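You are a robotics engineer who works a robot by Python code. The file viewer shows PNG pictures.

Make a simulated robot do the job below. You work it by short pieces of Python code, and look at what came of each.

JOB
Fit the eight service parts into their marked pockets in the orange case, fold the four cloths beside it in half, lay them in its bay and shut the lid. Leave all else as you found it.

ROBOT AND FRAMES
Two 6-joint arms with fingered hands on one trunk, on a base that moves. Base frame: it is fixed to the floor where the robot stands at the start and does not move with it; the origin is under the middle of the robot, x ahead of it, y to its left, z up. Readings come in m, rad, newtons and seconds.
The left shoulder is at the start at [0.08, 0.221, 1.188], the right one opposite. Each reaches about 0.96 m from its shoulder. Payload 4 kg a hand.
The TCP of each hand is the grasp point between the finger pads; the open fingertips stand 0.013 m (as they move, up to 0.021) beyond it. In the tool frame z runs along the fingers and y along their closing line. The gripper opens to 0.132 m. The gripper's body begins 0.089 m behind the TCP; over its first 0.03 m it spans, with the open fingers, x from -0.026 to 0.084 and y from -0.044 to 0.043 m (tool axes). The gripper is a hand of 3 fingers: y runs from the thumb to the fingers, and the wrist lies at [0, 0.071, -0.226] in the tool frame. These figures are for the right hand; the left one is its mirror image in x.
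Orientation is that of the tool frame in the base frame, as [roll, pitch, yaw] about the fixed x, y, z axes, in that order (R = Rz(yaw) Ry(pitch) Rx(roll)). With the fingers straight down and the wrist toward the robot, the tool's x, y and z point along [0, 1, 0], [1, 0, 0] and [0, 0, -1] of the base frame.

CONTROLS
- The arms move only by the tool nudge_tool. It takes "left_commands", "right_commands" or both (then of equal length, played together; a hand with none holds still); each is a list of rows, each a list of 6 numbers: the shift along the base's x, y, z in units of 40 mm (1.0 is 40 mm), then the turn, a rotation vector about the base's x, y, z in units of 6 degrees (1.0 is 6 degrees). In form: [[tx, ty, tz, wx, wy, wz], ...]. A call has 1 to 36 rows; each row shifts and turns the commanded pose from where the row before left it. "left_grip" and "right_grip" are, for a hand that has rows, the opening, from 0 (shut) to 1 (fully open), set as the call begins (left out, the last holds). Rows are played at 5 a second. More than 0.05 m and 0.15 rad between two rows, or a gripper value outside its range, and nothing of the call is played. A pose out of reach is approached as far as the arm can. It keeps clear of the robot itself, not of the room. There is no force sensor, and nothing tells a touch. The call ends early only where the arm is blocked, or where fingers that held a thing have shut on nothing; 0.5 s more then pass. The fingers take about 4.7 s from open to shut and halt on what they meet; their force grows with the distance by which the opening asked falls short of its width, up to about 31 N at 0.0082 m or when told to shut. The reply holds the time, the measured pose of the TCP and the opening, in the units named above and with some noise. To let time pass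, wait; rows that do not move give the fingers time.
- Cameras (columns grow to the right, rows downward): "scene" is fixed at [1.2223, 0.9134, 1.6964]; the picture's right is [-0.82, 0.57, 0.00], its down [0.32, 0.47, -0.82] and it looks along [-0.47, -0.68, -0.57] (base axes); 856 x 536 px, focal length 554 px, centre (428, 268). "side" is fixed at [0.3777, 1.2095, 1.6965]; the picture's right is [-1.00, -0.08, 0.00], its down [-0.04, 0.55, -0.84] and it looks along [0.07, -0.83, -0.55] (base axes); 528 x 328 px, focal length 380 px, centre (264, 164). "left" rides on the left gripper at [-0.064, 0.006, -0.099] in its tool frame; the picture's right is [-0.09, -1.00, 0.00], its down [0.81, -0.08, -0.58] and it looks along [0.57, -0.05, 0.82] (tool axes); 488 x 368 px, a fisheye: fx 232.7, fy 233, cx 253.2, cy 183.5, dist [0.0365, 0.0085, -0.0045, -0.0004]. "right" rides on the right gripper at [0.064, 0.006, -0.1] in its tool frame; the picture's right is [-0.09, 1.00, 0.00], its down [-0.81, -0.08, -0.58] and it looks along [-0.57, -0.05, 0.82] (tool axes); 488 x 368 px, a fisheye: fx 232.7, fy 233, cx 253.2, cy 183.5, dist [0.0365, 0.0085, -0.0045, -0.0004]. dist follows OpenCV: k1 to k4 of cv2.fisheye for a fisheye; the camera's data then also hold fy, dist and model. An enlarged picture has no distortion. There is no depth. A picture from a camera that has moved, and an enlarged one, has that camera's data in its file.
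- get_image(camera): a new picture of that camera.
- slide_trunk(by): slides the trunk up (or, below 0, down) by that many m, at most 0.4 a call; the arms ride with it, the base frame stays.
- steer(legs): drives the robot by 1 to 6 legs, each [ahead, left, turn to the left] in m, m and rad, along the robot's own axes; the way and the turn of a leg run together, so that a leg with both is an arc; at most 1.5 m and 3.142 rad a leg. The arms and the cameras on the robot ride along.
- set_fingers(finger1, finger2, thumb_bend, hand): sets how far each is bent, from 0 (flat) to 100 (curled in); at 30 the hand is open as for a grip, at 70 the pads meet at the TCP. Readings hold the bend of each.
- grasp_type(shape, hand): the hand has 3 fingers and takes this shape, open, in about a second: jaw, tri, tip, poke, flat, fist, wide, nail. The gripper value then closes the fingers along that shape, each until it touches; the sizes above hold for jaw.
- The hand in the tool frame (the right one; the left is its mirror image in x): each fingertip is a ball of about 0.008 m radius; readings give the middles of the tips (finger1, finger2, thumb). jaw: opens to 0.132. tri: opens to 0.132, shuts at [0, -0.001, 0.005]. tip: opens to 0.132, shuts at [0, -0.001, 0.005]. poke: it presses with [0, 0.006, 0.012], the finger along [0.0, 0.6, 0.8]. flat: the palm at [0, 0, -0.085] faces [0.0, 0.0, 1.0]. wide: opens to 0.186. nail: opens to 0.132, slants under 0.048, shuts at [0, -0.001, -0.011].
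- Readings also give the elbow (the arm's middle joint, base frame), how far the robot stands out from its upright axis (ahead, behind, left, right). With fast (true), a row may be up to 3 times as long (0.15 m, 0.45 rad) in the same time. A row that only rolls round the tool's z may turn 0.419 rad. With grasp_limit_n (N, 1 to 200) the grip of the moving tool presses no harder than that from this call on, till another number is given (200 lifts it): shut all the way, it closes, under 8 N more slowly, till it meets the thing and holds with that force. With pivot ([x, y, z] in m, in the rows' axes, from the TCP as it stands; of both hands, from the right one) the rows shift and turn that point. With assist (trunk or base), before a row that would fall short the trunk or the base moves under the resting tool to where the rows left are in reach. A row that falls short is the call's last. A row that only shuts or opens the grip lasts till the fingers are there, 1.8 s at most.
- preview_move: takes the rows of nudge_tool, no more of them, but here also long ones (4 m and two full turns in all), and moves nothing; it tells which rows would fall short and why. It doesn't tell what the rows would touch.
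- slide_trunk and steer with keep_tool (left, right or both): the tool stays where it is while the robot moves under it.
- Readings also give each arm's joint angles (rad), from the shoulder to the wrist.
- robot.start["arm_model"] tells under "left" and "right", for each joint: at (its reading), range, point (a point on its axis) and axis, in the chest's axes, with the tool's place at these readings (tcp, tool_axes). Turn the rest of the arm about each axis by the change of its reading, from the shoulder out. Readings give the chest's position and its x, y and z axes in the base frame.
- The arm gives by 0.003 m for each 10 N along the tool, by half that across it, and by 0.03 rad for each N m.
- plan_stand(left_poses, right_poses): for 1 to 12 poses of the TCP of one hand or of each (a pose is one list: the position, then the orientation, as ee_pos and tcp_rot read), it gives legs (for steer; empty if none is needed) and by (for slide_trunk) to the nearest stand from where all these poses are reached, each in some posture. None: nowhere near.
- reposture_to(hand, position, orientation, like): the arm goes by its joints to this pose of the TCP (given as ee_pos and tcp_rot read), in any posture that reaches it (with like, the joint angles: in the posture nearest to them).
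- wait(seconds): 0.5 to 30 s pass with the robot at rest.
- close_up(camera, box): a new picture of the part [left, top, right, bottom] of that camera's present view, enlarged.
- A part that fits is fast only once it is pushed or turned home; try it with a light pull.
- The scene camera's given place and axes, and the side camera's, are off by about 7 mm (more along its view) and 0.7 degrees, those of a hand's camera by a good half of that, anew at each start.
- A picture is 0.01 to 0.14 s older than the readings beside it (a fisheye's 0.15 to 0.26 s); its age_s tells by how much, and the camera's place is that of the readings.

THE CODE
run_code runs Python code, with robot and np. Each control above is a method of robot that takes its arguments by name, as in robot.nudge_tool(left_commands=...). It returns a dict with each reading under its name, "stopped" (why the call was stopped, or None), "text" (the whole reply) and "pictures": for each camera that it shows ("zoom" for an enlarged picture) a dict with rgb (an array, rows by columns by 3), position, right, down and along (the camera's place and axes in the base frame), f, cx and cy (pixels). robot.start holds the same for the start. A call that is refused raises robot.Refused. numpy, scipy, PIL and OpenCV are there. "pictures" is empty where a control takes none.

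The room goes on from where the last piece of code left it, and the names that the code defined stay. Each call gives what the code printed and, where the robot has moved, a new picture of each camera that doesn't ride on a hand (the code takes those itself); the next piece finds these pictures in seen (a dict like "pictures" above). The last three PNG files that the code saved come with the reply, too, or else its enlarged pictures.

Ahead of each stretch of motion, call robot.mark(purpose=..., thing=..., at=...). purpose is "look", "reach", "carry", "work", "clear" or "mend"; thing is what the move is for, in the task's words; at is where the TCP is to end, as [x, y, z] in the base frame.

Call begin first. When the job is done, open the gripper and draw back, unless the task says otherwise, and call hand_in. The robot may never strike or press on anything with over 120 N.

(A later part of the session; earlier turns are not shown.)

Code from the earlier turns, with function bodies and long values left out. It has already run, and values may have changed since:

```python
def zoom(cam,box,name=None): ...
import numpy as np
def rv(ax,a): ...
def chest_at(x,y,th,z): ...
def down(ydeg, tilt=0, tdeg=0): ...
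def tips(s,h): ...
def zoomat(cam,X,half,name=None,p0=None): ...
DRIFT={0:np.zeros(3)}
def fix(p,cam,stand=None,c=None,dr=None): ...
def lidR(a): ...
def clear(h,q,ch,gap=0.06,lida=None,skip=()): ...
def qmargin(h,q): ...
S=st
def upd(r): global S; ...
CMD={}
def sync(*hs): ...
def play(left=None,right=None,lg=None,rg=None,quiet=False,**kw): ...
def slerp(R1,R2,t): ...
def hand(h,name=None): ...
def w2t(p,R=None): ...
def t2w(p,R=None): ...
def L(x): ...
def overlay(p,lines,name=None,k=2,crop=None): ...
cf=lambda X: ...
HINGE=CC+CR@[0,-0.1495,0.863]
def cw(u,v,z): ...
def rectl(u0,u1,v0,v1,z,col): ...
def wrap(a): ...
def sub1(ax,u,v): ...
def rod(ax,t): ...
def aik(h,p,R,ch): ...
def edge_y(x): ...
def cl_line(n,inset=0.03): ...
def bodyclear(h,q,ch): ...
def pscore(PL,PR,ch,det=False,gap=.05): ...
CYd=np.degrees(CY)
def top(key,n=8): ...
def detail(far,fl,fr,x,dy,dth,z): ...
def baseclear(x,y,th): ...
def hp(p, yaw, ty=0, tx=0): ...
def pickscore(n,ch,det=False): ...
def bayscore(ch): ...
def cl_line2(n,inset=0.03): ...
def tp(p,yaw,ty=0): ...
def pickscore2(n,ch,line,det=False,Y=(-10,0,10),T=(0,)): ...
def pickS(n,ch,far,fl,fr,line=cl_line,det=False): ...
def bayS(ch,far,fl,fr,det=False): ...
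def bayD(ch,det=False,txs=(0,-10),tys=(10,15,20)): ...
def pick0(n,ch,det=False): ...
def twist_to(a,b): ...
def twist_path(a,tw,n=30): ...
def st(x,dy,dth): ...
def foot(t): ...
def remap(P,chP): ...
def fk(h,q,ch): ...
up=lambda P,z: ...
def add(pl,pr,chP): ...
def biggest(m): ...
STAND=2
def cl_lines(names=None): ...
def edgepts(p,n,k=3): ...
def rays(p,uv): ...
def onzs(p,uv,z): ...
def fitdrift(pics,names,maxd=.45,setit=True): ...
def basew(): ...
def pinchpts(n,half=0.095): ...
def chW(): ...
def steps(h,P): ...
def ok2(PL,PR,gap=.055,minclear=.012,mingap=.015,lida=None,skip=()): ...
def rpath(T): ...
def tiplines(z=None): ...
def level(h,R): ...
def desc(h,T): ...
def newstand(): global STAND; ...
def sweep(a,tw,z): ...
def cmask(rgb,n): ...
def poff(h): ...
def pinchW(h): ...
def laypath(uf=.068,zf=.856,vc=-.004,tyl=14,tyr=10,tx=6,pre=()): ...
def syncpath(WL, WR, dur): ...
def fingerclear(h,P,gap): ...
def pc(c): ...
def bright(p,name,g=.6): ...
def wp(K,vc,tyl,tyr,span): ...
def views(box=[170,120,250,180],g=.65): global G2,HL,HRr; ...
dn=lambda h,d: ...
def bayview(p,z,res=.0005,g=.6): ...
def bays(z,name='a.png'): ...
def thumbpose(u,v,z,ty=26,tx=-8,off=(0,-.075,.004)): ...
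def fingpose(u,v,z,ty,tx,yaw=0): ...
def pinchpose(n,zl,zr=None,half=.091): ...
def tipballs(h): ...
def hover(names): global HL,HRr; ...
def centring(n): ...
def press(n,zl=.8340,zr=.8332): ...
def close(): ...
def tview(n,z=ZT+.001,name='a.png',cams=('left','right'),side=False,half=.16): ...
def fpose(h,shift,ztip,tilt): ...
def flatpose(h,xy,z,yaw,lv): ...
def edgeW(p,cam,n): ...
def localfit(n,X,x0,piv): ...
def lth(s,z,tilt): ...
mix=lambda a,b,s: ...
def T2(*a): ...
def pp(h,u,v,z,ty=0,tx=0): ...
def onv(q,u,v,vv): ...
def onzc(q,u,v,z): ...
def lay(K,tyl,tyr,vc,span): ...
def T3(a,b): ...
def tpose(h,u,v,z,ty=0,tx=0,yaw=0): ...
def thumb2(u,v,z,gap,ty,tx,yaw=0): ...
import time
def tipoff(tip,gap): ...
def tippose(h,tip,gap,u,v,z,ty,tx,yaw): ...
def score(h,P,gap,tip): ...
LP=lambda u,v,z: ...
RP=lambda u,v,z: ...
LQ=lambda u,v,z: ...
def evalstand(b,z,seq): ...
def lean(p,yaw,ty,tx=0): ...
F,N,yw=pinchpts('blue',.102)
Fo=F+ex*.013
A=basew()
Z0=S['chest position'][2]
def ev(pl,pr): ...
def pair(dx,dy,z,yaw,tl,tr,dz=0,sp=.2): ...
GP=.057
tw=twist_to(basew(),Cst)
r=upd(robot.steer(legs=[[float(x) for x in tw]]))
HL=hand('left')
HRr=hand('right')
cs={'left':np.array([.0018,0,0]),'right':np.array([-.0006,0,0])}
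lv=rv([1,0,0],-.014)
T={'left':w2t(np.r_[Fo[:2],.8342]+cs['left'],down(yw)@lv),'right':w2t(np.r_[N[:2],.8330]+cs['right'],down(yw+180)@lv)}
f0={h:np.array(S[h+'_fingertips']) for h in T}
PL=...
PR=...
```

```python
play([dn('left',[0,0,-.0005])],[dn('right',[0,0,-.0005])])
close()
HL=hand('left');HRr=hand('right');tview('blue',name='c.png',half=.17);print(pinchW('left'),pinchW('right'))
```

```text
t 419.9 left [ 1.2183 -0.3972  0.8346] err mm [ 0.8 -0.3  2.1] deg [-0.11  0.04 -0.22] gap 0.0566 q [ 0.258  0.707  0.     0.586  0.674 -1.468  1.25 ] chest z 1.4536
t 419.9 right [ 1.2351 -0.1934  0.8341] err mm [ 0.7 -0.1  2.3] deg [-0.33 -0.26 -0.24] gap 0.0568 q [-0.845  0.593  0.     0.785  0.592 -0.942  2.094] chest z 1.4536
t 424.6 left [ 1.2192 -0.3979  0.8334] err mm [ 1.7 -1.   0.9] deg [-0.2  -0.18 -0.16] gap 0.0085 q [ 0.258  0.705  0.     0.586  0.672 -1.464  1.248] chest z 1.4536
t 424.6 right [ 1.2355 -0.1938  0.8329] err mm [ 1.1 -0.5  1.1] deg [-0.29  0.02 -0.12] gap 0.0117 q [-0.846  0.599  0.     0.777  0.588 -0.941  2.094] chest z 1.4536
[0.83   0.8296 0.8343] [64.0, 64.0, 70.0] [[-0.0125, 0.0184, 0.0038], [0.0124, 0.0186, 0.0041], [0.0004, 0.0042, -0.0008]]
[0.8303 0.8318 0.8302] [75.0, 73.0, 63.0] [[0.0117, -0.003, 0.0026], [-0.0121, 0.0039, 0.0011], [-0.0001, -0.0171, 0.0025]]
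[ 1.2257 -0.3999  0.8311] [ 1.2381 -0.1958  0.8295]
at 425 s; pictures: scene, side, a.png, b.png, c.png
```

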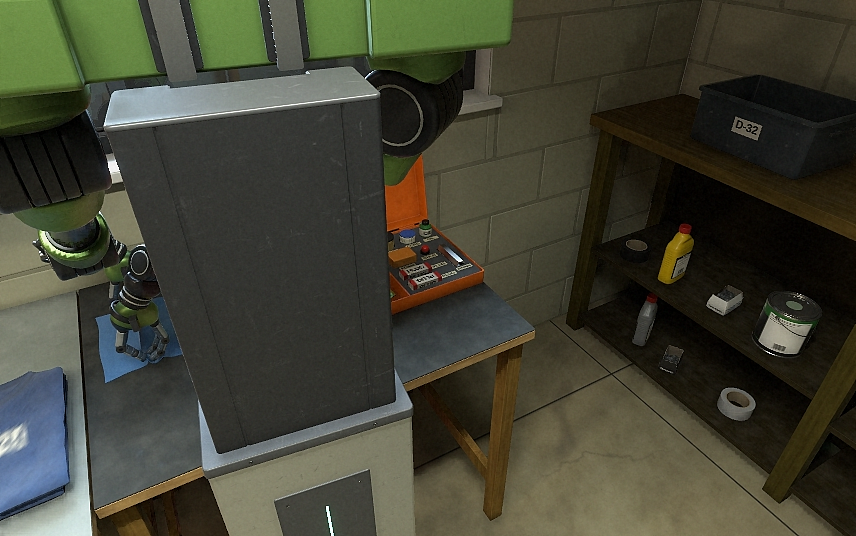

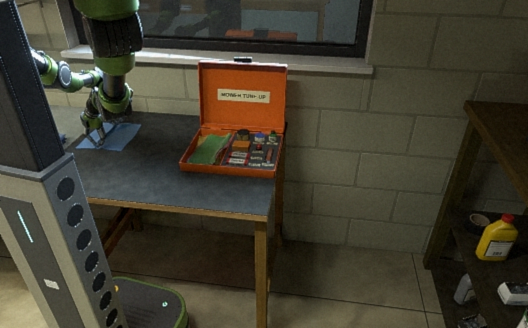

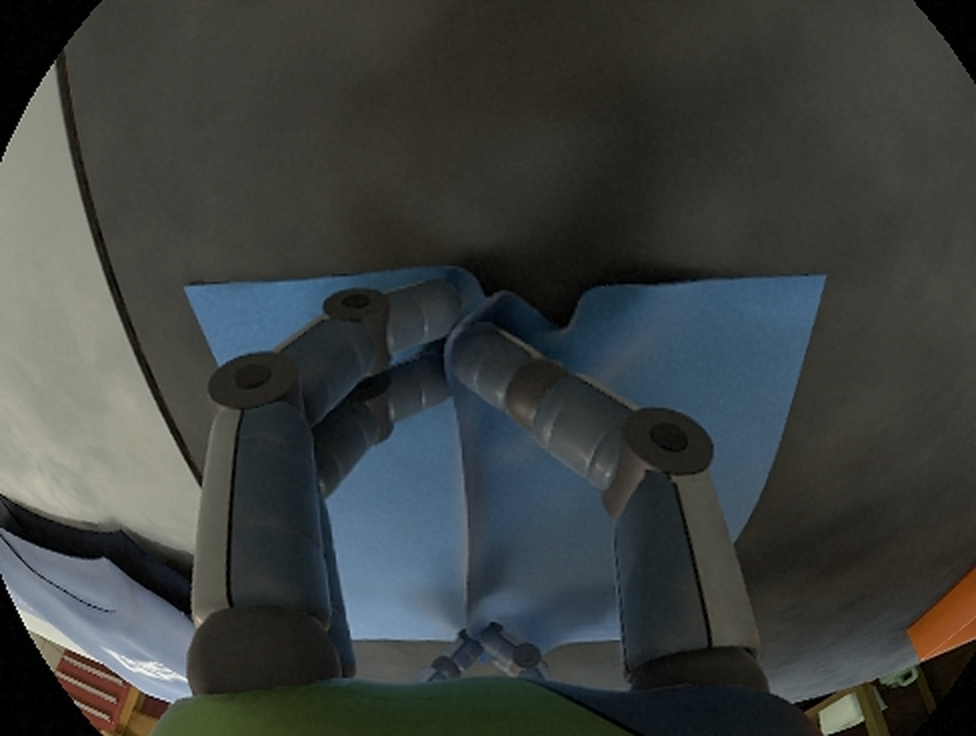

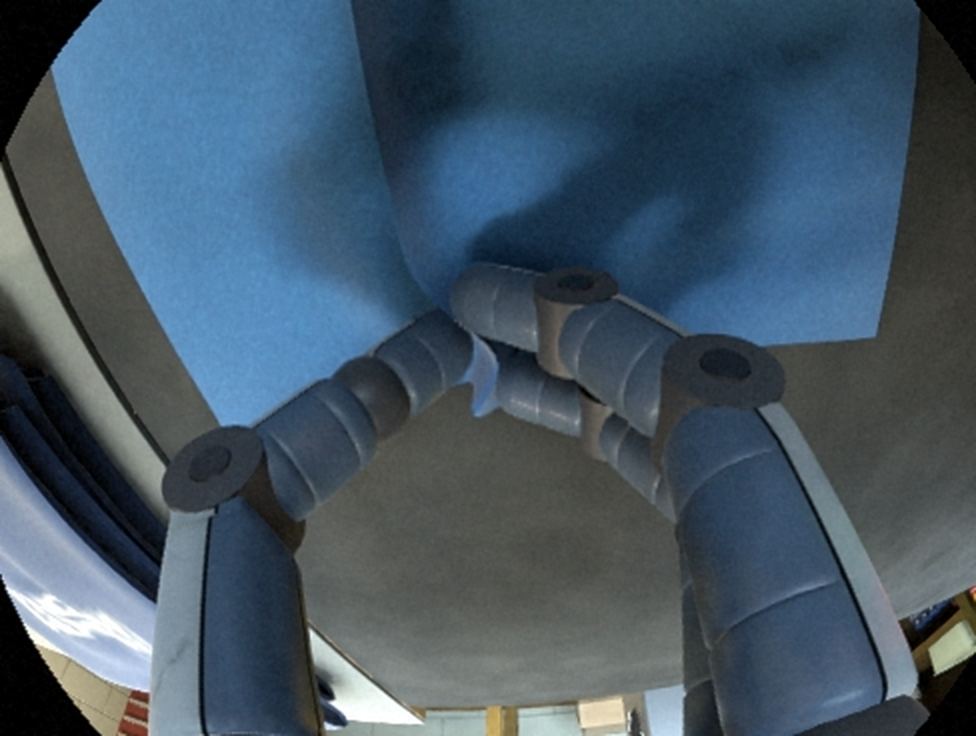

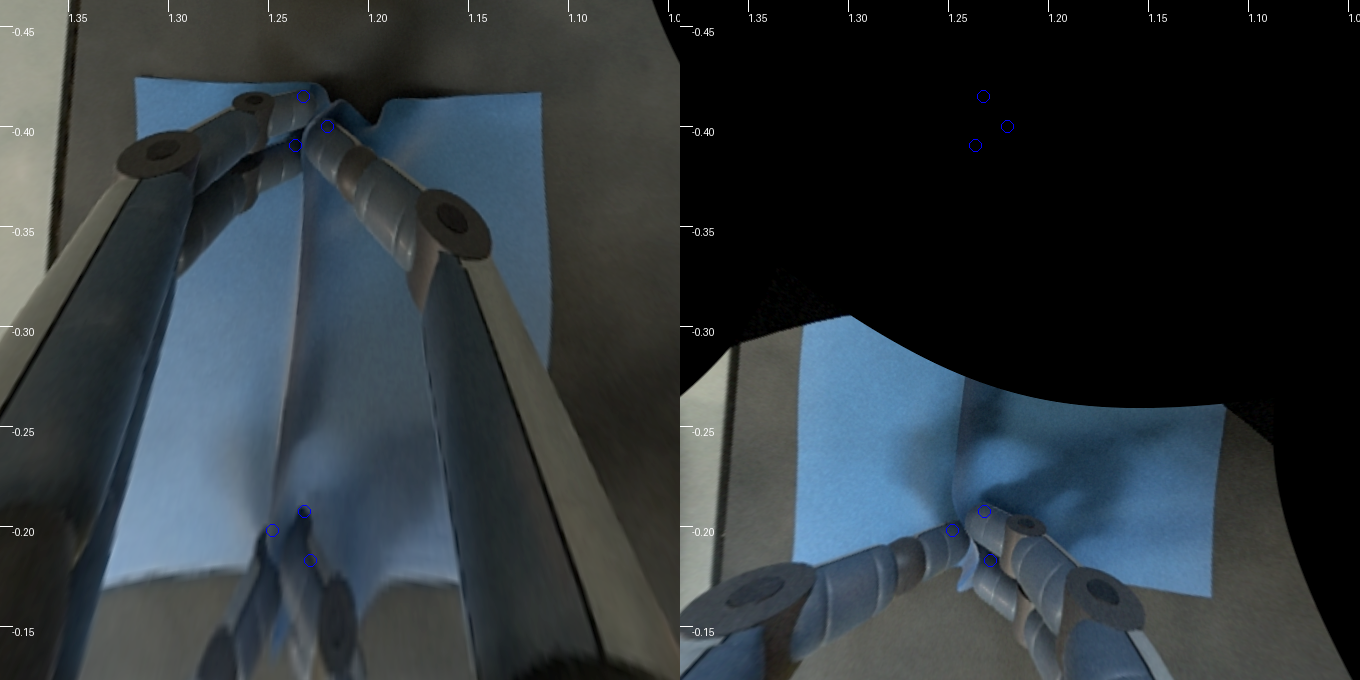

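```python
bright(zoom('left',[180,105,320,235]),'a.png',.55);bright(zoom('right',[170,100,320,240]),'b.png',.55);bright(zoom('left',[190,270,300,350]),'c.png',.6)
```

```text
at 425 s; pictures: a.png, b.png, c.png
```

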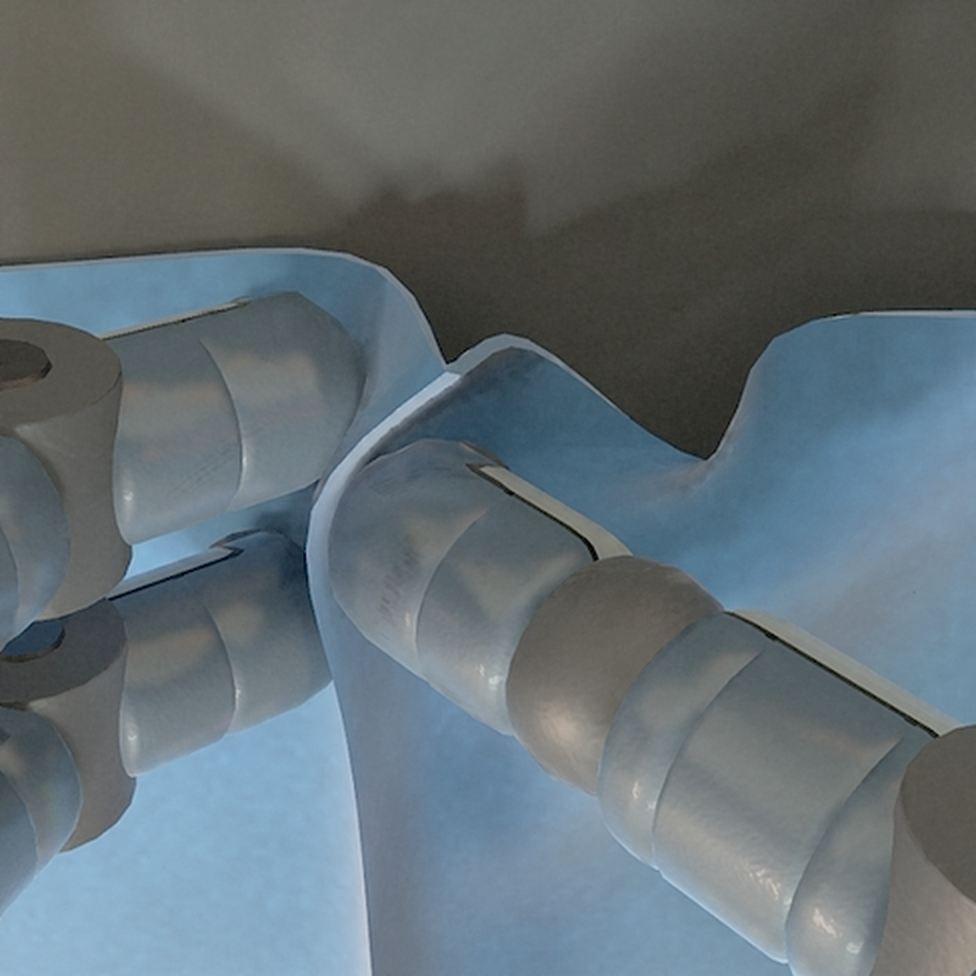

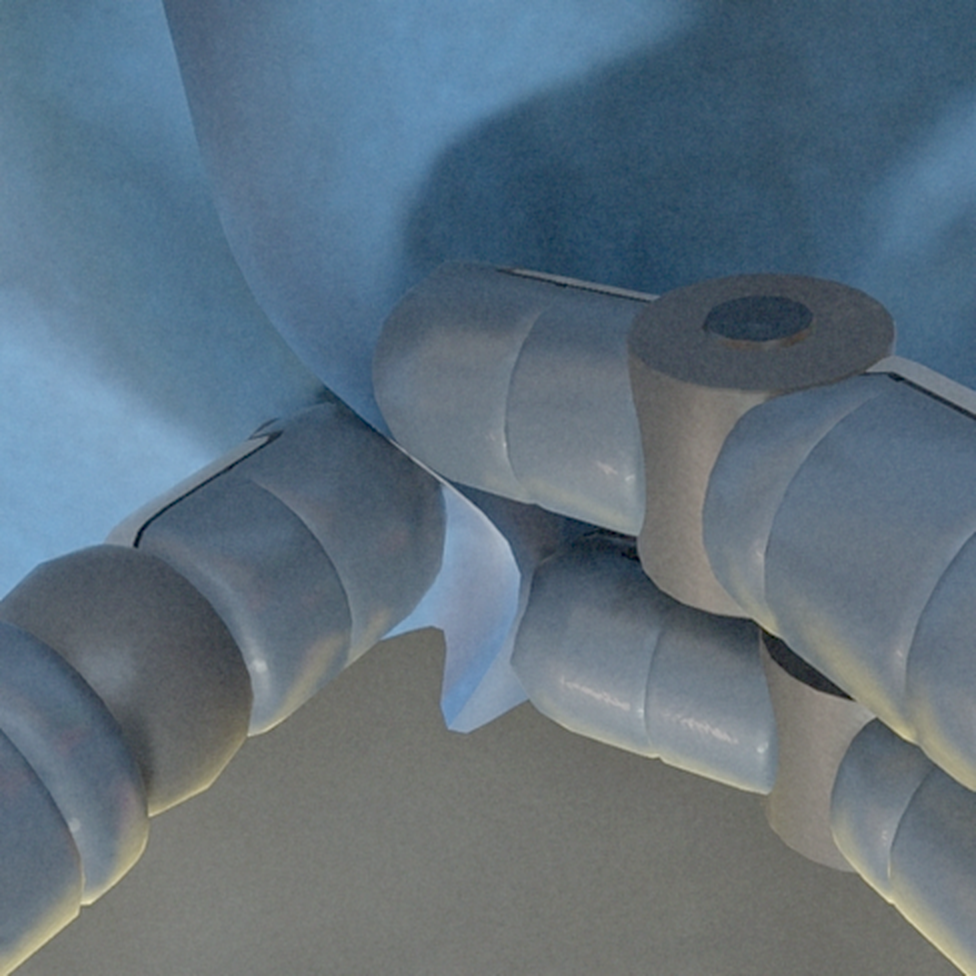

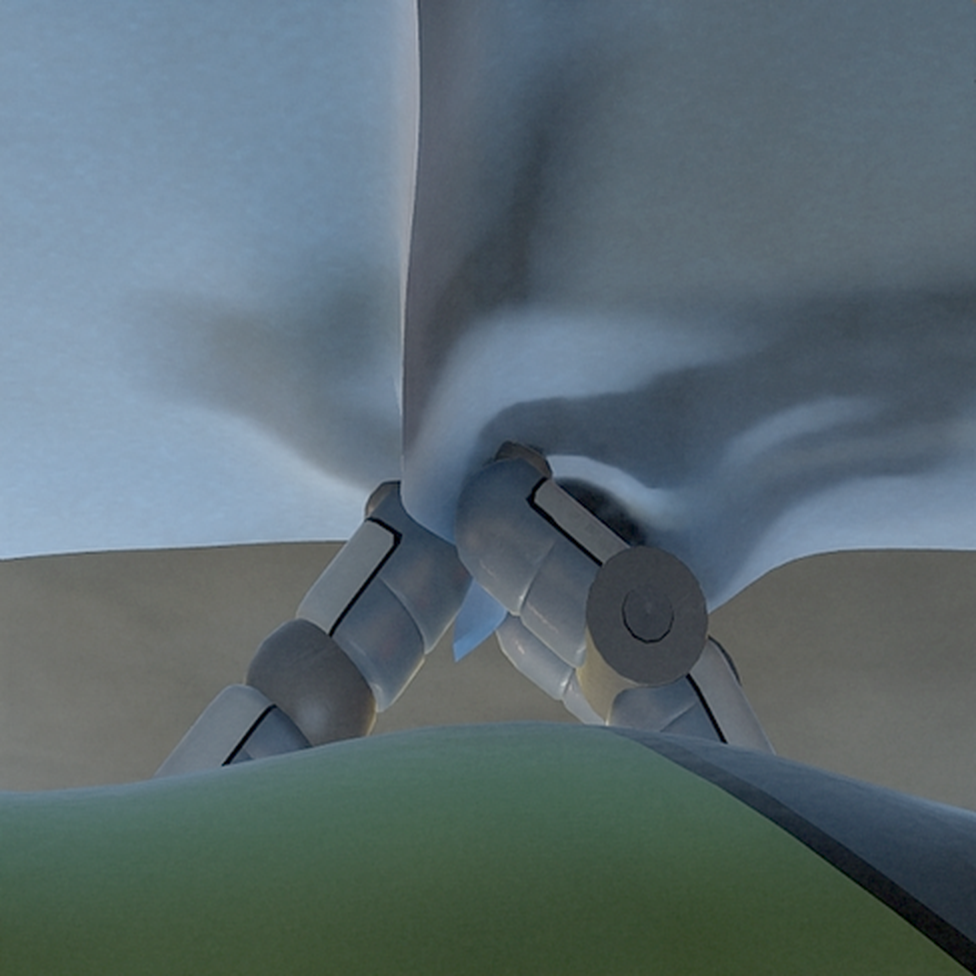

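```python
a,b=pinchW('left'),pinchW('right');mid=(a+b)/2;print(np.linalg.norm(a-b))
def pw(dx,dy,z,yaw,tl,tr,sp=.199,dz=0):
    A_,B_=pair(dx,dy,z,yaw,tl,tr,dz,sp)
    return w2t(A_[0]-A_[1]@poff('left'),A_[1]),w2t(B_[0]-B_[1]@poff('right'),B_[1])
yw0=np.degrees(np.arctan2((b-a)[1],(b-a)[0]))-90;print(yw0)
def keepR(P,h,s): return (P[0],slerp(CMD[h][1],P[1],s))
K=[pw(-.002,0,.845,-2.5,0,0,.202),pw(-.008,0,.875,1,0,2,.2)]
WL=[CMD['left']]+[keepR(k[0],'left',s) for k,s in zip(K,(.3,.7))];WR=[CMD['right']]+[keepR(k[1],'right',s) for k,s in zip(K,(.3,.7))]
PL,PR=syncpath(WL,WR,[3,3]);print(np.round([np.linalg.norm(x[0]+x[1]@poff('left')-y[0]-y[1]@poff('right')) for x,y in zip(PL,PR)],3))
ok2(PL,PR,gap=.01,mingap=.01)
robot.mark(purpose='carry',thing='blue cloth',at=L(PL[-1][0]))
play(PL,PR)
print(S['left_fingertips'],S['right_fingertips'])
bright(hand('left'),'a.png',.6);bright(hand('right'),'b.png',.6)
```

```text
0.204458017886882
-3.4673236400652883
[0.204 0.203 0.202 0.201 0.201 0.2  ]
left 6 rows; ik err 0.0000; max dq 0.08; margin 0.46 j6 @5 {} end q [ 0.26  0.61  0.    0.87  0.69 -1.55  1.46]
right 6 rows; ik err 0.0001; max dq 0.07; margin 0.72 j4 @0 {} end q [-0.81  0.54  0.    1.    0.6  -1.15  2.04]
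arm gap (0.021, 'fore', 'wrist', 2) body 0.123 steps [0.013 0.029] [0.014 0.03 ]
t 426.4 left [ 1.2182 -0.3963  0.877 ] err mm [0.8 0.4 0.4] deg [ 0.12 -0.26 -0.09] gap 0.0051 q [ 0.262  0.599  0.     0.909  0.686 -1.566  1.475] chest z 1.4536
t 426.4 right [ 1.2193 -0.1967  0.8772] err mm [ 1.  -0.1  0. ] deg [-0.1   0.12 -0.12] gap 0.0101 q [-0.813  0.532  0.     1.019  0.588 -1.152  2.049] chest z 1.4536
[[-0.0121, 0.0193, 0.0046], [0.0124, 0.0186, 0.0041], [0.0005, 0.0048, 0.0009]] [[0.0124, -0.0035, 0.0041], [-0.0116, 0.0029, 0.0003], [-0.0002, -0.0162, 0.0019]]
at 426 s; pictures: scene, side, a.png, b.png
```

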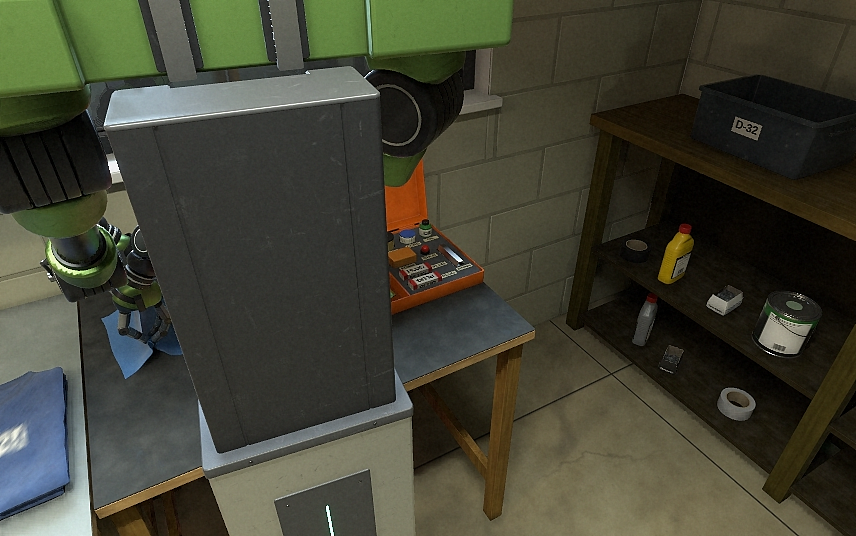

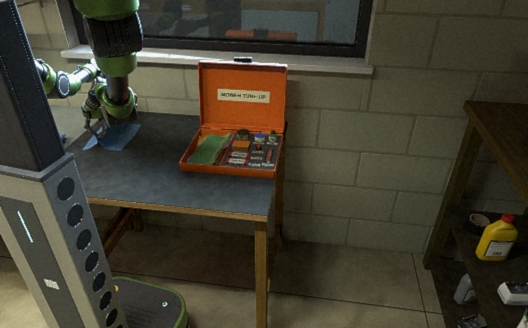

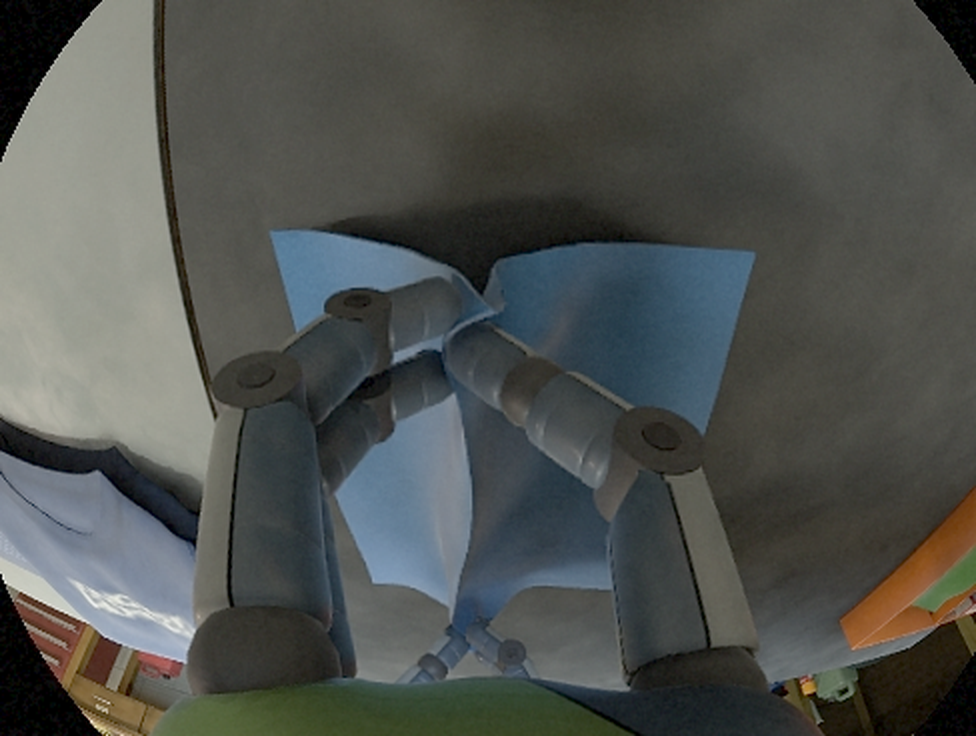

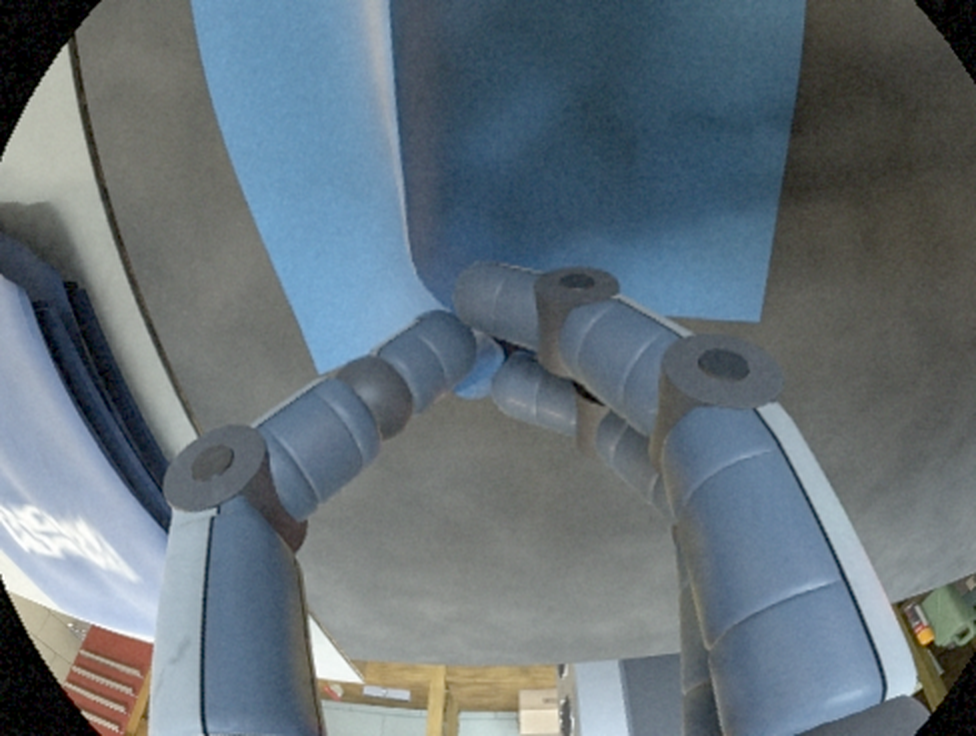

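```python
K=[pw(-.03,.003,.92,5,0,3,.199),pw(-.07,.012,.962,5,2,3,.199),pw(-.135,.04,.983,1,5,3,.199),pw(-.19,.075,.99,-3,8,3,.199)]
WL=[CMD['left']]+[k[0] for k in K];WR=[CMD['right']]+[k[1] for k in K]
PL,PR=syncpath(WL,WR,[3,3,3,4]);print(np.round([np.linalg.norm(x[0]+x[1]@poff('left')-y[0]-y[1]@poff('right')) for x,y in zip(PL,PR)],3))
ok2(PL,PR,gap=.01,mingap=.01)
robot.mark(purpose='carry',thing='blue cloth',at=L(PL[-1][0]))
play(PL,PR)
bright(hand('left'),'a.png',.6);bright(hand('right'),'b.png',.6)
G2=zoomat('side',[[1.03,-.22,.92]],40);bright(G2,'c.png',.6)
tw=twist_to(basew(),A);print(tw,sweep(basew(),tw,S['chest position'][2]));print(cf(pinchW('left')+np.r_[A[:2]-basew()[:2],0]),cf(pinchW('right')+np.r_[A[:2]-basew()[:2],0]))
```

```text
[0.2   0.199 0.199 0.199 0.199 0.199 0.199 0.199 0.199 0.199 0.199 0.199 0.199]
left 13 rows; ik err 0.0001; max dq 0.09; margin 0.37 j6 @6 {} end q [-0.11  0.38  0.    1.58  0.63 -1.6   1.94]
right 13 rows; ik err 0.0001; max dq 0.10; margin 0.32 j6 @11 {} end q [-0.56  0.15  0.    1.92  0.62 -1.69  2.14]
arm gap (0.022, 'fore', 'flange', 1) body 0.122 steps [0.03 0.04] [0.025 0.041]
t 429.5 left [ 1.0287 -0.3184  0.9931] err mm [0.2 0.3 0.5] deg [-0.01  0.2   0.01] gap 0.0051 q [-0.108  0.375  0.     1.599  0.632 -1.607  1.944] chest z 1.4536
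t 429.5 right [ 1.0441 -0.1199  0.992 ] err mm [ 0.2  0.2 -0. ] deg [ 0.09  0.2  -0.11] gap 0.0101 q [-0.569  0.148  0.     1.923  0.616 -1.689  2.145] chest z 1.4536
{'lid': (0.072, 'left', 'fing'), 'sill': (0.112, 'left', 'cam')} base 0.051
[0.036888885649752366, -0.11421591425194931, 0.004421900564039127] (0.072, np.float64(0.051482767650617794))
[ 0.319  -0.14    0.9902] [0.314  0.0593 0.99  ]
at 430 s; pictures: scene, side, a.png, b.png, c.png
```

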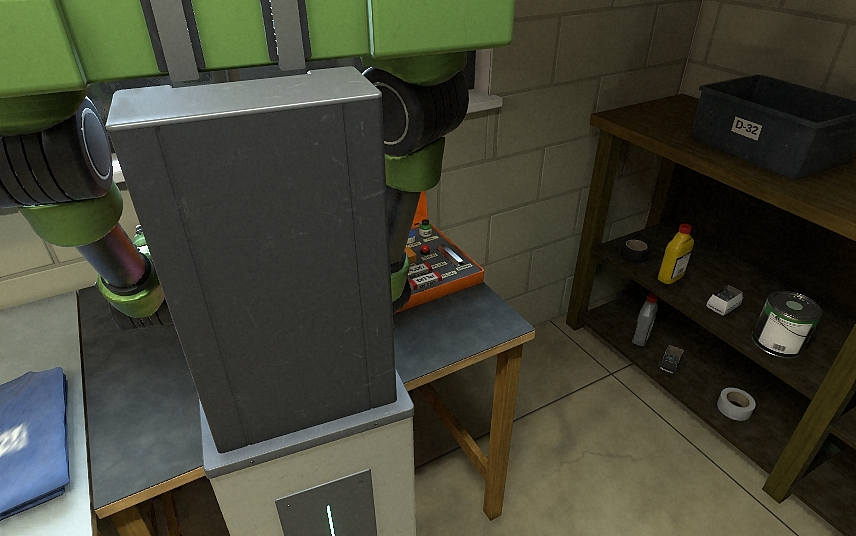

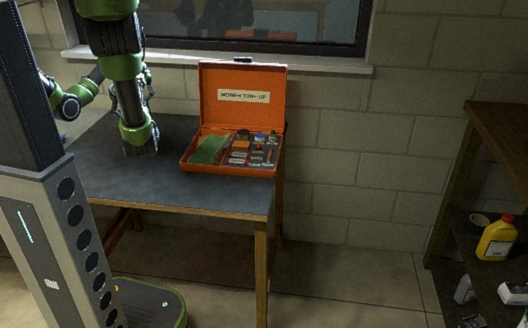

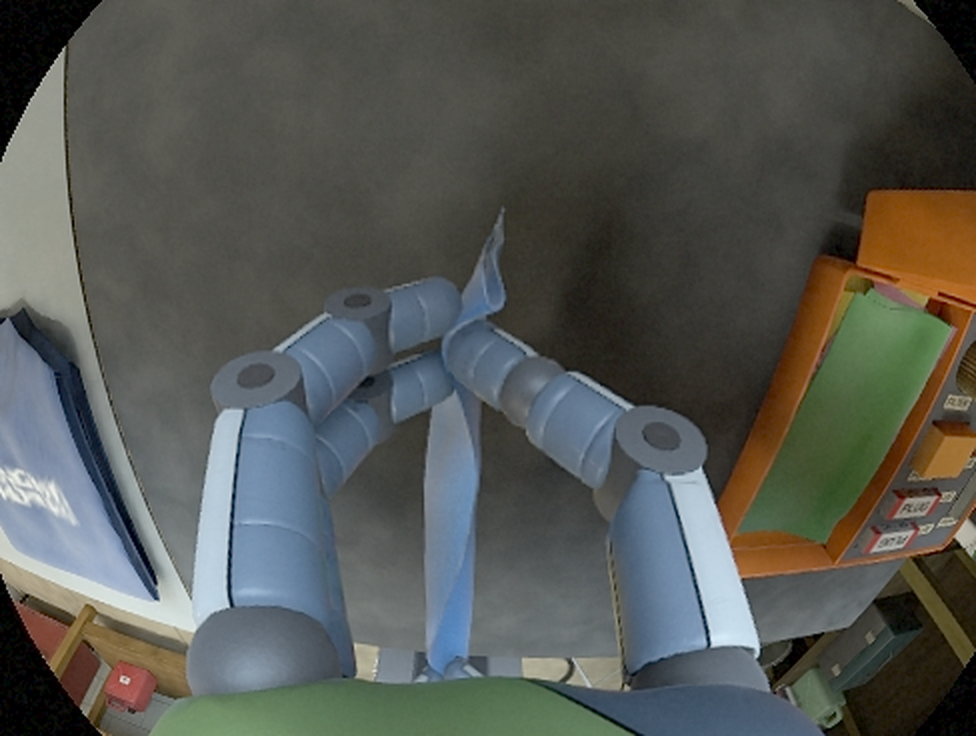

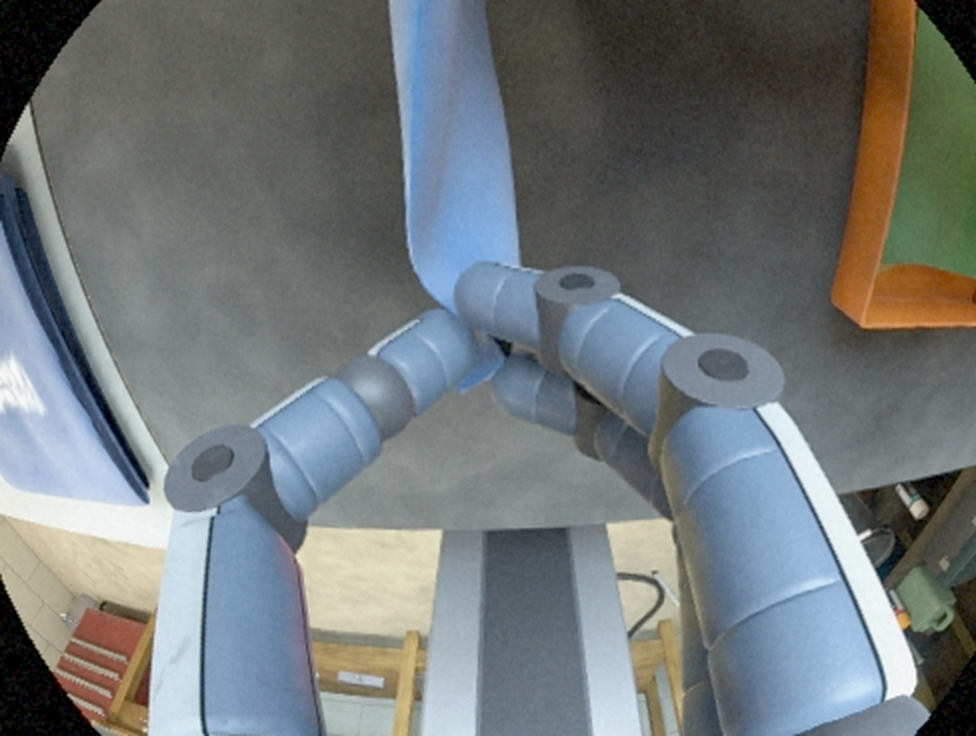

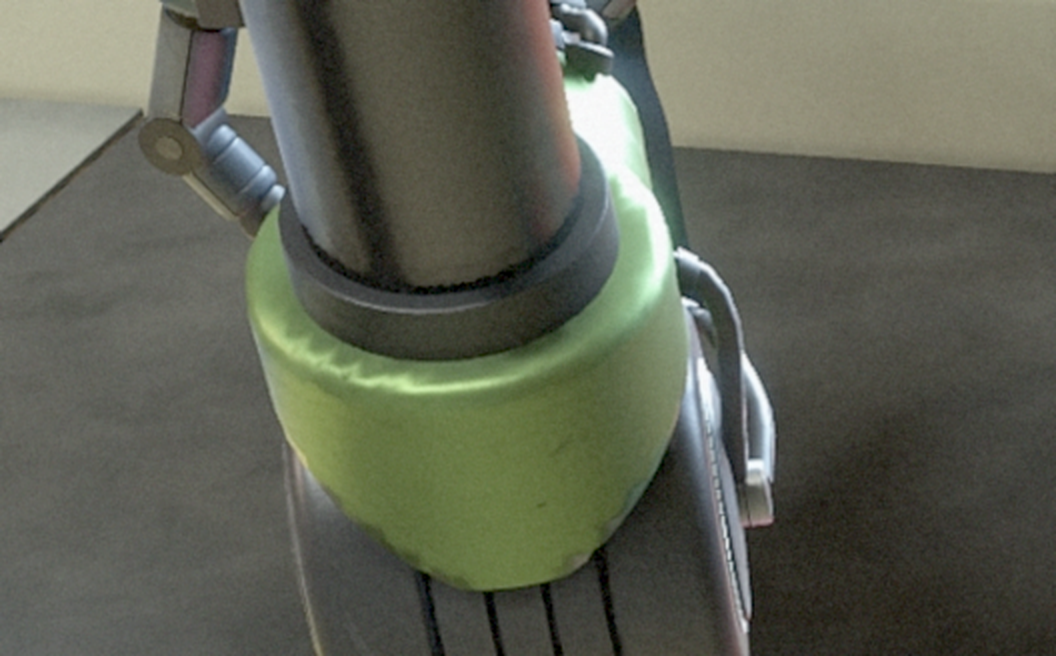

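```python
def cage(th,side,phi,psi=0,rho=0,ac=.314,oc=.0255,u=0.):
    tau=phi+90-th;R=down(CYd+90*side,tau,CYd-90)@rv([0,1,0],np.radians(rho))@rv([0,0,1],np.radians(psi))
    return HINGE+lidR(th)@[u,ac,oc]-R@[0,0,.0045],R
def arcscore(h,b,z,side,p0,p1,psi,rho,v=False):
    ch_=chest_at(*b,z);Q=[];mg=9;ec=(9,);bc=9
    for th in(100.8,85,70,50,30,15,0):
        p,R=cage(th,side,np.interp(th,[0,100.8],[p1,p0]),psi,rho);q=aik(h,p,R,ch_)
        if q is None: return None
        if Q and np.abs(q-Q[-1]).max()>1.0: return None
        m=qmargin(h,q)[0]
        if m<.08: return None
        mg=min(mg,m);Q.append(q);bc=min(bc,bodyclear(h,q,ch_))
        for k,(d,nm) in clear(h,q,ch_,.016,th,(('tip','lid'),('fing','lid'))).items():
            if d<ec[0]: ec=(round(float(d),3),k,nm,th)
    return round(float(mg),2),round(float(bc),3),ec,np.round(Q[0],2),np.round(Q[-1],2)
out=[];t0=time.time()
for x in(.80,.87,.944):
  b=np.array([x,edge_y(x)+.131,A[2]])
  for z in(1.4536,1.52,1.58):
    for h in('left','right'):
      for side in(1,-1):
        for p0 in(0,14,28,42):
          for p1 in(-45,-30,-17):
            for psi in(-20,0,20):
              for rho in(-20,0,20):
                r=arcscore(h,b,z,side,p0,p1,psi,rho)
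                if r and r[1]>.03 and r[2][0]>.012: out.append((x,z,h,side,p0,p1,psi,rho,r))
print(len(out),time.time()-t0)
from collections import defaultdict
G=defaultdict(list)
for o in out: G[o[:4]].append(o)
for k,v in G.items():
    v.sort(key=lambda o:abs(o[6])/20+abs(o[7])/20+abs(o[4]-10)/20+abs(o[5]+17)/25-min(o[8][0],.3)*3)
    print(k,len(v))
    for o in v[:2]: print('     ',o[4:])
```

```text
9,  0.  ,  0.66, -0.26, -1.32, -2.59]), array([-1.47,  0.14,  0.  ,  0.88, -1.69, -1.7 , -1.03])))
(0.8, 1.52, 'right', 1) 22
      (14, -17, 20, 0, (0.25, 0.087, (0.017, 'table', 'wrist', 0), array([-0.31,  0.77,  0.  ,  1.25, -0.34, -1.35, -2.66]), array([-1.31, -0.39,  0.  ,  1.18, -1.95, -1.7 , -0.43])))
      (0, -17, 20, 0, (0.23, 0.087, (0.017, 'table', 'wrist', 0), array([-0.3 ,  0.97,  0.  ,  0.9 , -0.29, -1.43, -2.69]), array([-1.31, -0.39,  0.  ,  1.18, -1.95, -1.7 , -0.43])))
(0.8, 1.58, 'left', 1) 32
      (14, -45, 0, 0, (0.46, 0.066, (0.073, 'lid', 'palm', 0), array([-0.45,  0.83,  0.  ,  0.95, -0.43, -1.16, -2.5 ]), array([-1.41,  0.14,  0.  ,  0.87, -1.5 , -1.51, -1.02])))
      (0, -45, 0, 0, (0.44, 0.066, (0.069, 'sill', 'fing', 100.8), array([-0.4 ,  1.1 ,  0.  ,  0.47, -0.28, -1.14, -2.53]), array([-1.41,  0.14,  0.  ,  0.87, -1.5 , -1.51, -1.02])))
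(0.8, 1.58, 'left', -1) 5
      (42, -17, -20, 0, (0.12, 0.077, (0.056, 'table', 'palm', 0), array([-0.4 ,  0.85,  0.  ,  0.93,  0.26, -1.77,  0.88]), array([-1.37,  0.03,  0.  ,  1.08, -0.73, -0.95,  2.11])))
      (42, -30, -20, 0, (0.09, 0.087, (0.073, 'lid', 'palm', 100.8), array([-0.4 ,  0.85,  0.  ,  0.93,  0.26, -1.77,  0.88]), array([-1.27, -0.03,  0.  ,  1.28, -0.39, -0.99,  1.82])))
(0.8, 1.58, 'right', 1) 28
      (14, -17, 20, 0, (0.22, 0.087, (0.017, 'table', 'wrist', 0), array([-0.31,  0.72,  0.  ,  1.16, -0.35, -1.22, -2.61]), array([-1.31, -0.19,  0.  ,  0.73, -1.9 , -1.79, -0.19])))
      (14, -30, 20, 0, (0.38, 0.094, (0.067, 'table', 'wrist', 0), array([-0.31,  0.72,  0.  ,  1.16, -0.35, -1.22, -2.61]), array([-1.25, -0.37,  0.  ,  1.14, -1.84, -1.5 , -0.45])))
(0.87, 1.4536, 'left', 1) 58
      (14, -17, 0, 0, (0.16, 0.064, (0.014, 'table', 'wrist', 0), array([-0.53,  1.09,  0.  ,  0.81, -0.46, -1.3 , -2.48]), array([-1.48,  0.39,  0.  ,  0.54, -1.87, -1.84, -0.99])))
      (14, -30, 0, 0, (0.34, 0.061, (0.064, 'table', 'wrist', 0), array([-0.53,  1.09,  0.  ,  0.81, -0.46, -1.3 , -2.48]), array([-1.46,  0.23,  0.  ,  0.98, -1.72, -1.67, -1.22])))
(0.87, 1.4536, 'right', 1) 6
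      (14, -30, 20, 20, (0.11, 0.096, (0.054, 'table', 'wrist', 0), array([-0.32,  0.82,  0.  ,  1.28, -0.62, -1.41, -2.85]), array([-1.14, -0.55,  0.  ,  1.68, -1.78, -1.59, -0.99])))
      (28, -30, 20, 20, (0.17, 0.096, (0.054, 'table', 'wrist', 0), array([-0.34,  0.67,  0.  ,  1.49, -0.69, -1.26, -2.75]), array([-1.14, -0.55,  0.  ,  1.68, -1.78, -1.59, -0.99])))
(0.87, 1.52, 'left', 1) 41
      (14, -30, 0, 0, (0.23, 0.067, (0.064, 'table', 'wrist', 0), array([-0.53,  1.04,  0.  ,  0.72, -0.48, -1.18, -2.41]), array([-1.46,  0.51,  0.  ,  0.27, -1.66, -1.72, -0.79])))
      (14, -45, 0, 0, (0.46, 0.068, (0.073, 'lid', 'palm', 0), array([-0.53,  1.04,  0.  ,  0.72, -0.48, -1.18, -2.41]), array([-1.41,  0.25,  0.  ,  0.94, -1.49, -1.52, -1.18])))
(0.87, 1.52, 'left', -1) 3
      (42, -17, -20, -20, (0.16, 0.092, (0.054, 'table', 'palm', 0), array([-0.38,  0.9 ,  0.  ,  0.97,  0.53, -1.75,  0.73]), array([-1.31, -0.07,  0.  ,  1.36, -0.57, -0.78,  1.66])))
      (42, -30, -20, -20, (0.14, 0.095, (0.066, 'lid', 'palm', 100.8), array([-0.38,  0.9 ,  0.  ,  0.97,  0.53, -1.75,  0.73]), array([-1.21, -0.09,  0.  ,  1.49, -0.2 , -0.87,  1.4 ])))
(0.87, 1.52, 'right', 1) 18
      (14, -30, 20, 0, (0.19, 0.078, (0.067, 'table', 'wrist', 0), array([-0.2 ,  0.74,  0.  ,  1.3 , -0.26, -1.34, -2.77]), array([-0.7 , -0.61,  0.  ,  1.5 , -2.25, -1.09, -0.36])))
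      (14, -45, 20, 0, (0.2, 0.082, (0.073, 'lid', 'palm', 0), array([-0.2 ,  0.74,  0.  ,  1.3 , -0.26, -1.34, -2.77]), array([-0.55, -0.67,  0.  ,  1.73, -2.03, -0.7 , -0.67])))
(0.87, 1.58, 'left', 1) 14
      (14, -45, 0, 20, (0.49, 0.068, (0.064, 'lid', 'cam', 0), array([-0.43,  0.81,  0.  ,  0.96, -0.19, -0.97, -2.4 ]), array([-1.38,  0.14,  0.  ,  0.84, -1.7 , -1.28, -0.72])))
      (14, -45, 20, 0, (0.22, 0.073, (0.073, 'lid', 'palm', 0), array([-0.5 ,  0.97,  0.  ,  0.69, -0.26, -0.95, -2.78]), array([-1.4 ,  0.31,  0.  ,  0.63, -1.62, -1.3 , -1.2 ])))
(0.87, 1.58, 'left', -1) 9
      (42, -17, -20, 0, (0.22, 0.072, (0.056, 'table', 'palm', 0), array([-0.48,  1.05,  0.  ,  0.53,  0.25, -1.56,  0.92]), array([-1.38,  0.26,  0.  ,  0.77, -0.77, -0.9 ,  2.18])))
      (42, -17, 0, -20, (0.16, 0.075, (0.054, 'table', 'palm', 0), array([-0.41,  0.92,  0.  ,  0.77,  0.33, -1.7 ,  0.39]), array([-1.33,  0.08,  0.  ,  1.02, -0.67, -0.86,  1.56])))
(0.87, 1.58, 'right', 1) 18
      (0, -30, 20, 0, (0.22, 0.078, (0.067, 'table', 'wrist', 0), array([-0.19,  0.9 ,  0.  ,  0.86, -0.25, -1.3 , -2.76]), array([-0.7 , -0.47,  0.  ,  1.19, -2.3 , -1.2 , -0.21])))
      (14, -45, 20, 0, (0.25, 0.078, (0.073, 'lid', 'palm', 0), array([-0.2 ,  0.69,  0.  ,  1.21, -0.27, -1.2 , -2.73]), array([-0.55, -0.56,  0.  ,  1.48, -2.18, -0.78, -0.47])))
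(0.944, 1.4536, 'left', 1) 32
      (28, -30, 0, 0, (0.31, 0.074, (0.064, 'table', 'wrist', 0), array([-0.66,  1.13,  0.  ,  0.66, -0.75, -1.11, -2.23]), array([-1.46,  0.6 ,  0.  ,  0.37, -1.69, -1.7 , -0.98])))
      (14, -30, 0, 20, (0.43, 0.064, (0.055, 'table', 'wrist', 0), array([-0.53,  1.06,  0.  ,  0.83, -0.25, -1.11, -2.33]), array([-1.44,  0.23,  0.  ,  0.96, -1.85, -1.41, -0.97])))
(0.944, 1.4536, 'left', -1) 2
      (42, -17, -20, -20, (0.14, 0.074, (0.054, 'table', 'palm', 0), array([-0.47,  1.12,  0.  ,  0.71,  0.51, -1.68,  0.8 ]), array([-1.33,  0.08,  0.  ,  1.39, -0.5 , -0.95,  1.56])))
      (42, -30, -20, -20, (0.11, 0.08, (0.066, 'lid', 'palm', 100.8), array([-0.47,  1.12,  0.  ,  0.71,  0.51, -1.68,  0.8 ]), array([-1.25,  0.08,  0.  ,  1.51, -0.2 , -1.05,  1.4 ])))
(0.944, 1.4536, 'right', 1) 4
      (28, -30, 20, 20, (0.12, 0.08, (0.054, 'table', 'wrist', 0), array([-0.21,  0.65,  0.  ,  1.54, -0.58, -1.22, -2.85]), array([-0.6 , -0.67,  0.  ,  1.72, -2.08, -1.16, -0.75])))
      (42, -30, 20, 20, (0.14, 0.082, (0.054, 'table', 'wrist', 0), array([-0.21,  0.51,  0.  ,  1.67, -0.67, -1.01, -2.69]), array([-0.6 , -0.67,  0.  ,  1.72, -2.08, -1.16, -0.75])))
(0.944, 1.52, 'left', 1) 14
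      (14, -45, 0, 20, (0.48, 0.071, (0.064, 'lid', 'cam', 0), array([-0.53,  1.02,  0.  ,  0.72, -0.27, -0.97, -2.29]), array([-1.39,  0.25,  0.  ,  0.9 , -1.64, -1.27, -0.9 ])))
      (14, -30, 20, 20, (0.26, 0.072, (0.054, 'table', 'wrist', 0), array([-0.5 ,  0.96,  0.  ,  0.81, -0.01, -0.86, -2.74]), array([-1.41,  0.34,  0.  ,  0.55, -2.06, -1.32, -0.91])))
(0.944, 1.52, 'left', -1) 5
      (42, -17, 0, -20, (0.13, 0.073, (0.054, 'table', 'palm', 0), array([-0.5 ,  1.23,  0.  ,  0.33,  0.32, -1.54,  0.43]), array([-1.35,  0.2 ,  0.  ,  1.05, -0.6 , -1.  ,  1.46])))
      (42, -17, -20, -20, (0.29, 0.073, (0.054, 'table', 'palm', 0), array([-0.47,  1.09,  0.  ,  0.58,  0.51, -1.54,  0.72]), array([-1.33,  0.14,  0.  ,  1.11, -0.6 , -0.77,  1.71])))
(0.944, 1.52, 'right', 1) 5
      (14, -30, 20, 20, (0.1, 0.079, (0.054, 'table', 'wrist', 0), array([-0.2 ,  0.72,  0.  ,  1.27, -0.56, -1.26, -2.88]), array([-0.61, -0.55,  0.  ,  1.44, -2.14, -1.25, -0.59])))
      (28, -30, 20, 20, (0.23, 0.081, (0.054, 'table', 'wrist', 0), array([-0.21,  0.57,  0.  ,  1.46, -0.62, -1.09, -2.76]), array([-0.61, -0.55,  0.  ,  1.44, -2.14, -1.25, -0.59])))
(0.944, 1.58, 'left', 1) 3
      (14, -45, 20, 20, (0.27, 0.076, (0.058, 'lid', 'cam', 0), array([-0.5 ,  0.96,  0.  ,  0.64, -0.01, -0.69, -2.73]), array([-1.37,  0.39,  0.  ,  0.44, -1.94, -1.16, -0.77])))
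      (28, -45, 20, 20, (0.34, 0.075, (0.058, 'lid', 'cam', 0), array([-0.54,  0.78,  0.  ,  0.91, -0.23, -0.59, -2.66]), array([-1.37,  0.39,  0.  ,  0.44, -1.94, -1.16, -0.77])))
(0.944, 1.58, 'right', 1) 7
      (14, -30, 20, 20, (0.19, 0.079, (0.054, 'table', 'wrist', 0), array([-0.2 ,  0.68,  0.  ,  1.17, -0.59, -1.14, -2.79]), array([-0.61, -0.41,  0.  ,  1.11, -2.18, -1.36, -0.43])))
      (28, -30, 20, 20, (0.34, 0.083, (0.054, 'table', 'wrist', 0), array([-0.21,  0.52,  0.  ,  1.36, -0.67, -0.97, -2.65]), array([-0.61, -0.41,  0.  ,  1.11, -2.18, -1.36, -0.43])))
at 430 s; pictures: none, as the robot has not moved
```

```python
bayq=[(hp(cw(u,-.098,z),CYd,12,tx),hp(cw(u,.101,z),CYd+180,4,tx)) for u,z,tx in((.25,1.0,0),(.195,.985,0),(.18,.945,0),(.14,.92,2),(.095,.88,4),(.11,.95,2))]
for x in(.86,.88,.90,.92,.944):
  for dy in(.131,.16):
    b=np.array([x,edge_y(x)+dy,A[2]])
    print(x,dy,round(float(baseclear(*b)),3),evalstand(b,Z0,bayq),[(p,(lambda r:r and r[:3])(arcscore('left',b,Z0,1,*p))) for p in((14,-25,0,0),(20,-28,0,0),(14,-28,0,10))])
```

```text
0.86 0.131 0.084 (0.28, 0.016, 0.096, 0.019) [((14, -25, 0, 0), (0.29, 0.06, (0.044, 'table', 'wrist', 0))), ((20, -28, 0, 0), (0.32, 0.06, (0.056, 'table', 'wrist', 0))), ((14, -28, 0, 10), (0.4, 0.065, (0.054, 'table', 'wrist', 0)))]
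0.86 0.16 0.09 (0.28, 0.015, 0.11, 0.019) [((14, -25, 0, 0), (0.35, 0.068, (0.044, 'table', 'wrist', 0))), ((20, -28, 0, 0), (0.39, 0.067, (0.056, 'table', 'wrist', 0))), ((14, -28, 0, 10), (0.48, 0.07, (0.054, 'table', 'wrist', 0)))]
0.88 0.131 0.104 (0.25, 0.023, 0.094, 0.019) [((14, -25, 0, 0), (0.28, 0.063, (0.044, 'table', 'wrist', 0))), ((20, -28, 0, 0), (0.32, 0.062, (0.056, 'table', 'wrist', 0))), ((14, -28, 0, 10), (0.41, 0.061, (0.054, 'table', 'wrist', 0)))]
0.88 0.16 0.109 (0.25, 0.021, 0.109, 0.019) [((14, -25, 0, 0), (0.34, 0.072, (0.044, 'table', 'wrist', 0))), ((20, -28, 0, 0), (0.38, 0.071, (0.056, 'table', 'wrist', 0))), ((14, -28, 0, 10), (0.48, 0.067, (0.054, 'table', 'wrist', 0)))]
0.9 0.131 0.124 (0.21, 0.029, 0.093, 0.019) [((14, -25, 0, 0), (0.27, 0.066, (0.044, 'table', 'wrist', 0))), ((20, -28, 0, 0), (0.31, 0.065, (0.056, 'table', 'wrist', 0))), ((14, -28, 0, 10), (0.41, 0.06, (0.054, 'table', 'wrist', 0)))]
0.9 0.16 0.128 (0.22, 0.028, 0.109, 0.019) [((14, -25, 0, 0), None), ((20, -28, 0, 0), (0.37, 0.074, (0.056, 'table', 'wrist', 0))), ((14, -28, 0, 10), (0.48, 0.068, (0.054, 'table', 'wrist', 0)))]
0.92 0.131 0.143 (0.18, 0.036, 0.092, 0.019) [((14, -25, 0, 0), (0.24, 0.07, (0.044, 'table', 'wrist', 0))), ((20, -28, 0, 0), (0.3, 0.069, (0.056, 'table', 'wrist', 0))), ((14, -28, 0, 10), (0.41, 0.063, (0.054, 'table', 'wrist', 0)))]
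0.92 0.16 0.147 (0.19, 0.034, 0.109, 0.019) [((14, -25, 0, 0), None), ((20, -28, 0, 0), None), ((14, -28, 0, 10), (0.41, 0.072, (0.054, 'table', 'wrist', 0)))]
0.944 0.131 0.165 (0.14, 0.043, 0.091, 0.019) [((14, -25, 0, 0), None), ((20, -28, 0, 0), None), ((14, -28, 0, 10), (0.41, 0.067, (0.054, 'table', 'wrist', 0)))]
0.944 0.16 0.17 (0.15, 0.041, 0.11, 0.019) [((14, -25, 0, 0), None), ((20, -28, 0, 0), None), ((14, -28, 0, 10), None)]
at 430 s; pictures: none, as the robot has not moved
```

```python
Dst=np.array([.895,edge_y(.895)+.14,A[2]]);tw=twist_to(basew(),Dst);sw=sweep(basew(),tw,S['chest position'][2]);print(tw,sw);assert sw[0]>.03 and sw[1]>.04
dl=np.r_[Dst[:2]-basew()[:2],0];print(cf(pinchW('left')+dl),cf(pinchW('right')+dl))
robot.mark(purpose='carry',thing='blue cloth',at=L(CMD['left'][0]+dl))
r=upd(robot.steer(legs=[[float(x) for x in tw]]));print(r['stopped'],'cut' in r['text'],S['left_finger_gap'],S['right_finger_gap'])
sync();newstand();print(basew(),STAND,DRIFT[STAND])
views()
```

```text
{'case': (0.127, 'right', 'tip'), 'lid': (0.051, 'left', 'fing'), 'sill': (0.12, 'left', 'cam')} base 0.051
[0.034896459576483206, -0.16446599012137217, 0.004421900564039127] (0.051, np.float64(0.051482767650617794))
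[ 0.2697 -0.1305  0.9902] [0.2646 0.0688 0.99  ]
None False 0.0051 0.0101
[ 0.8947  0.3178 -1.7988] 5 [-0.0082 -0.0038  0.0072]
at 432 s; pictures: scene, side, a.png, b.png, c.png
```

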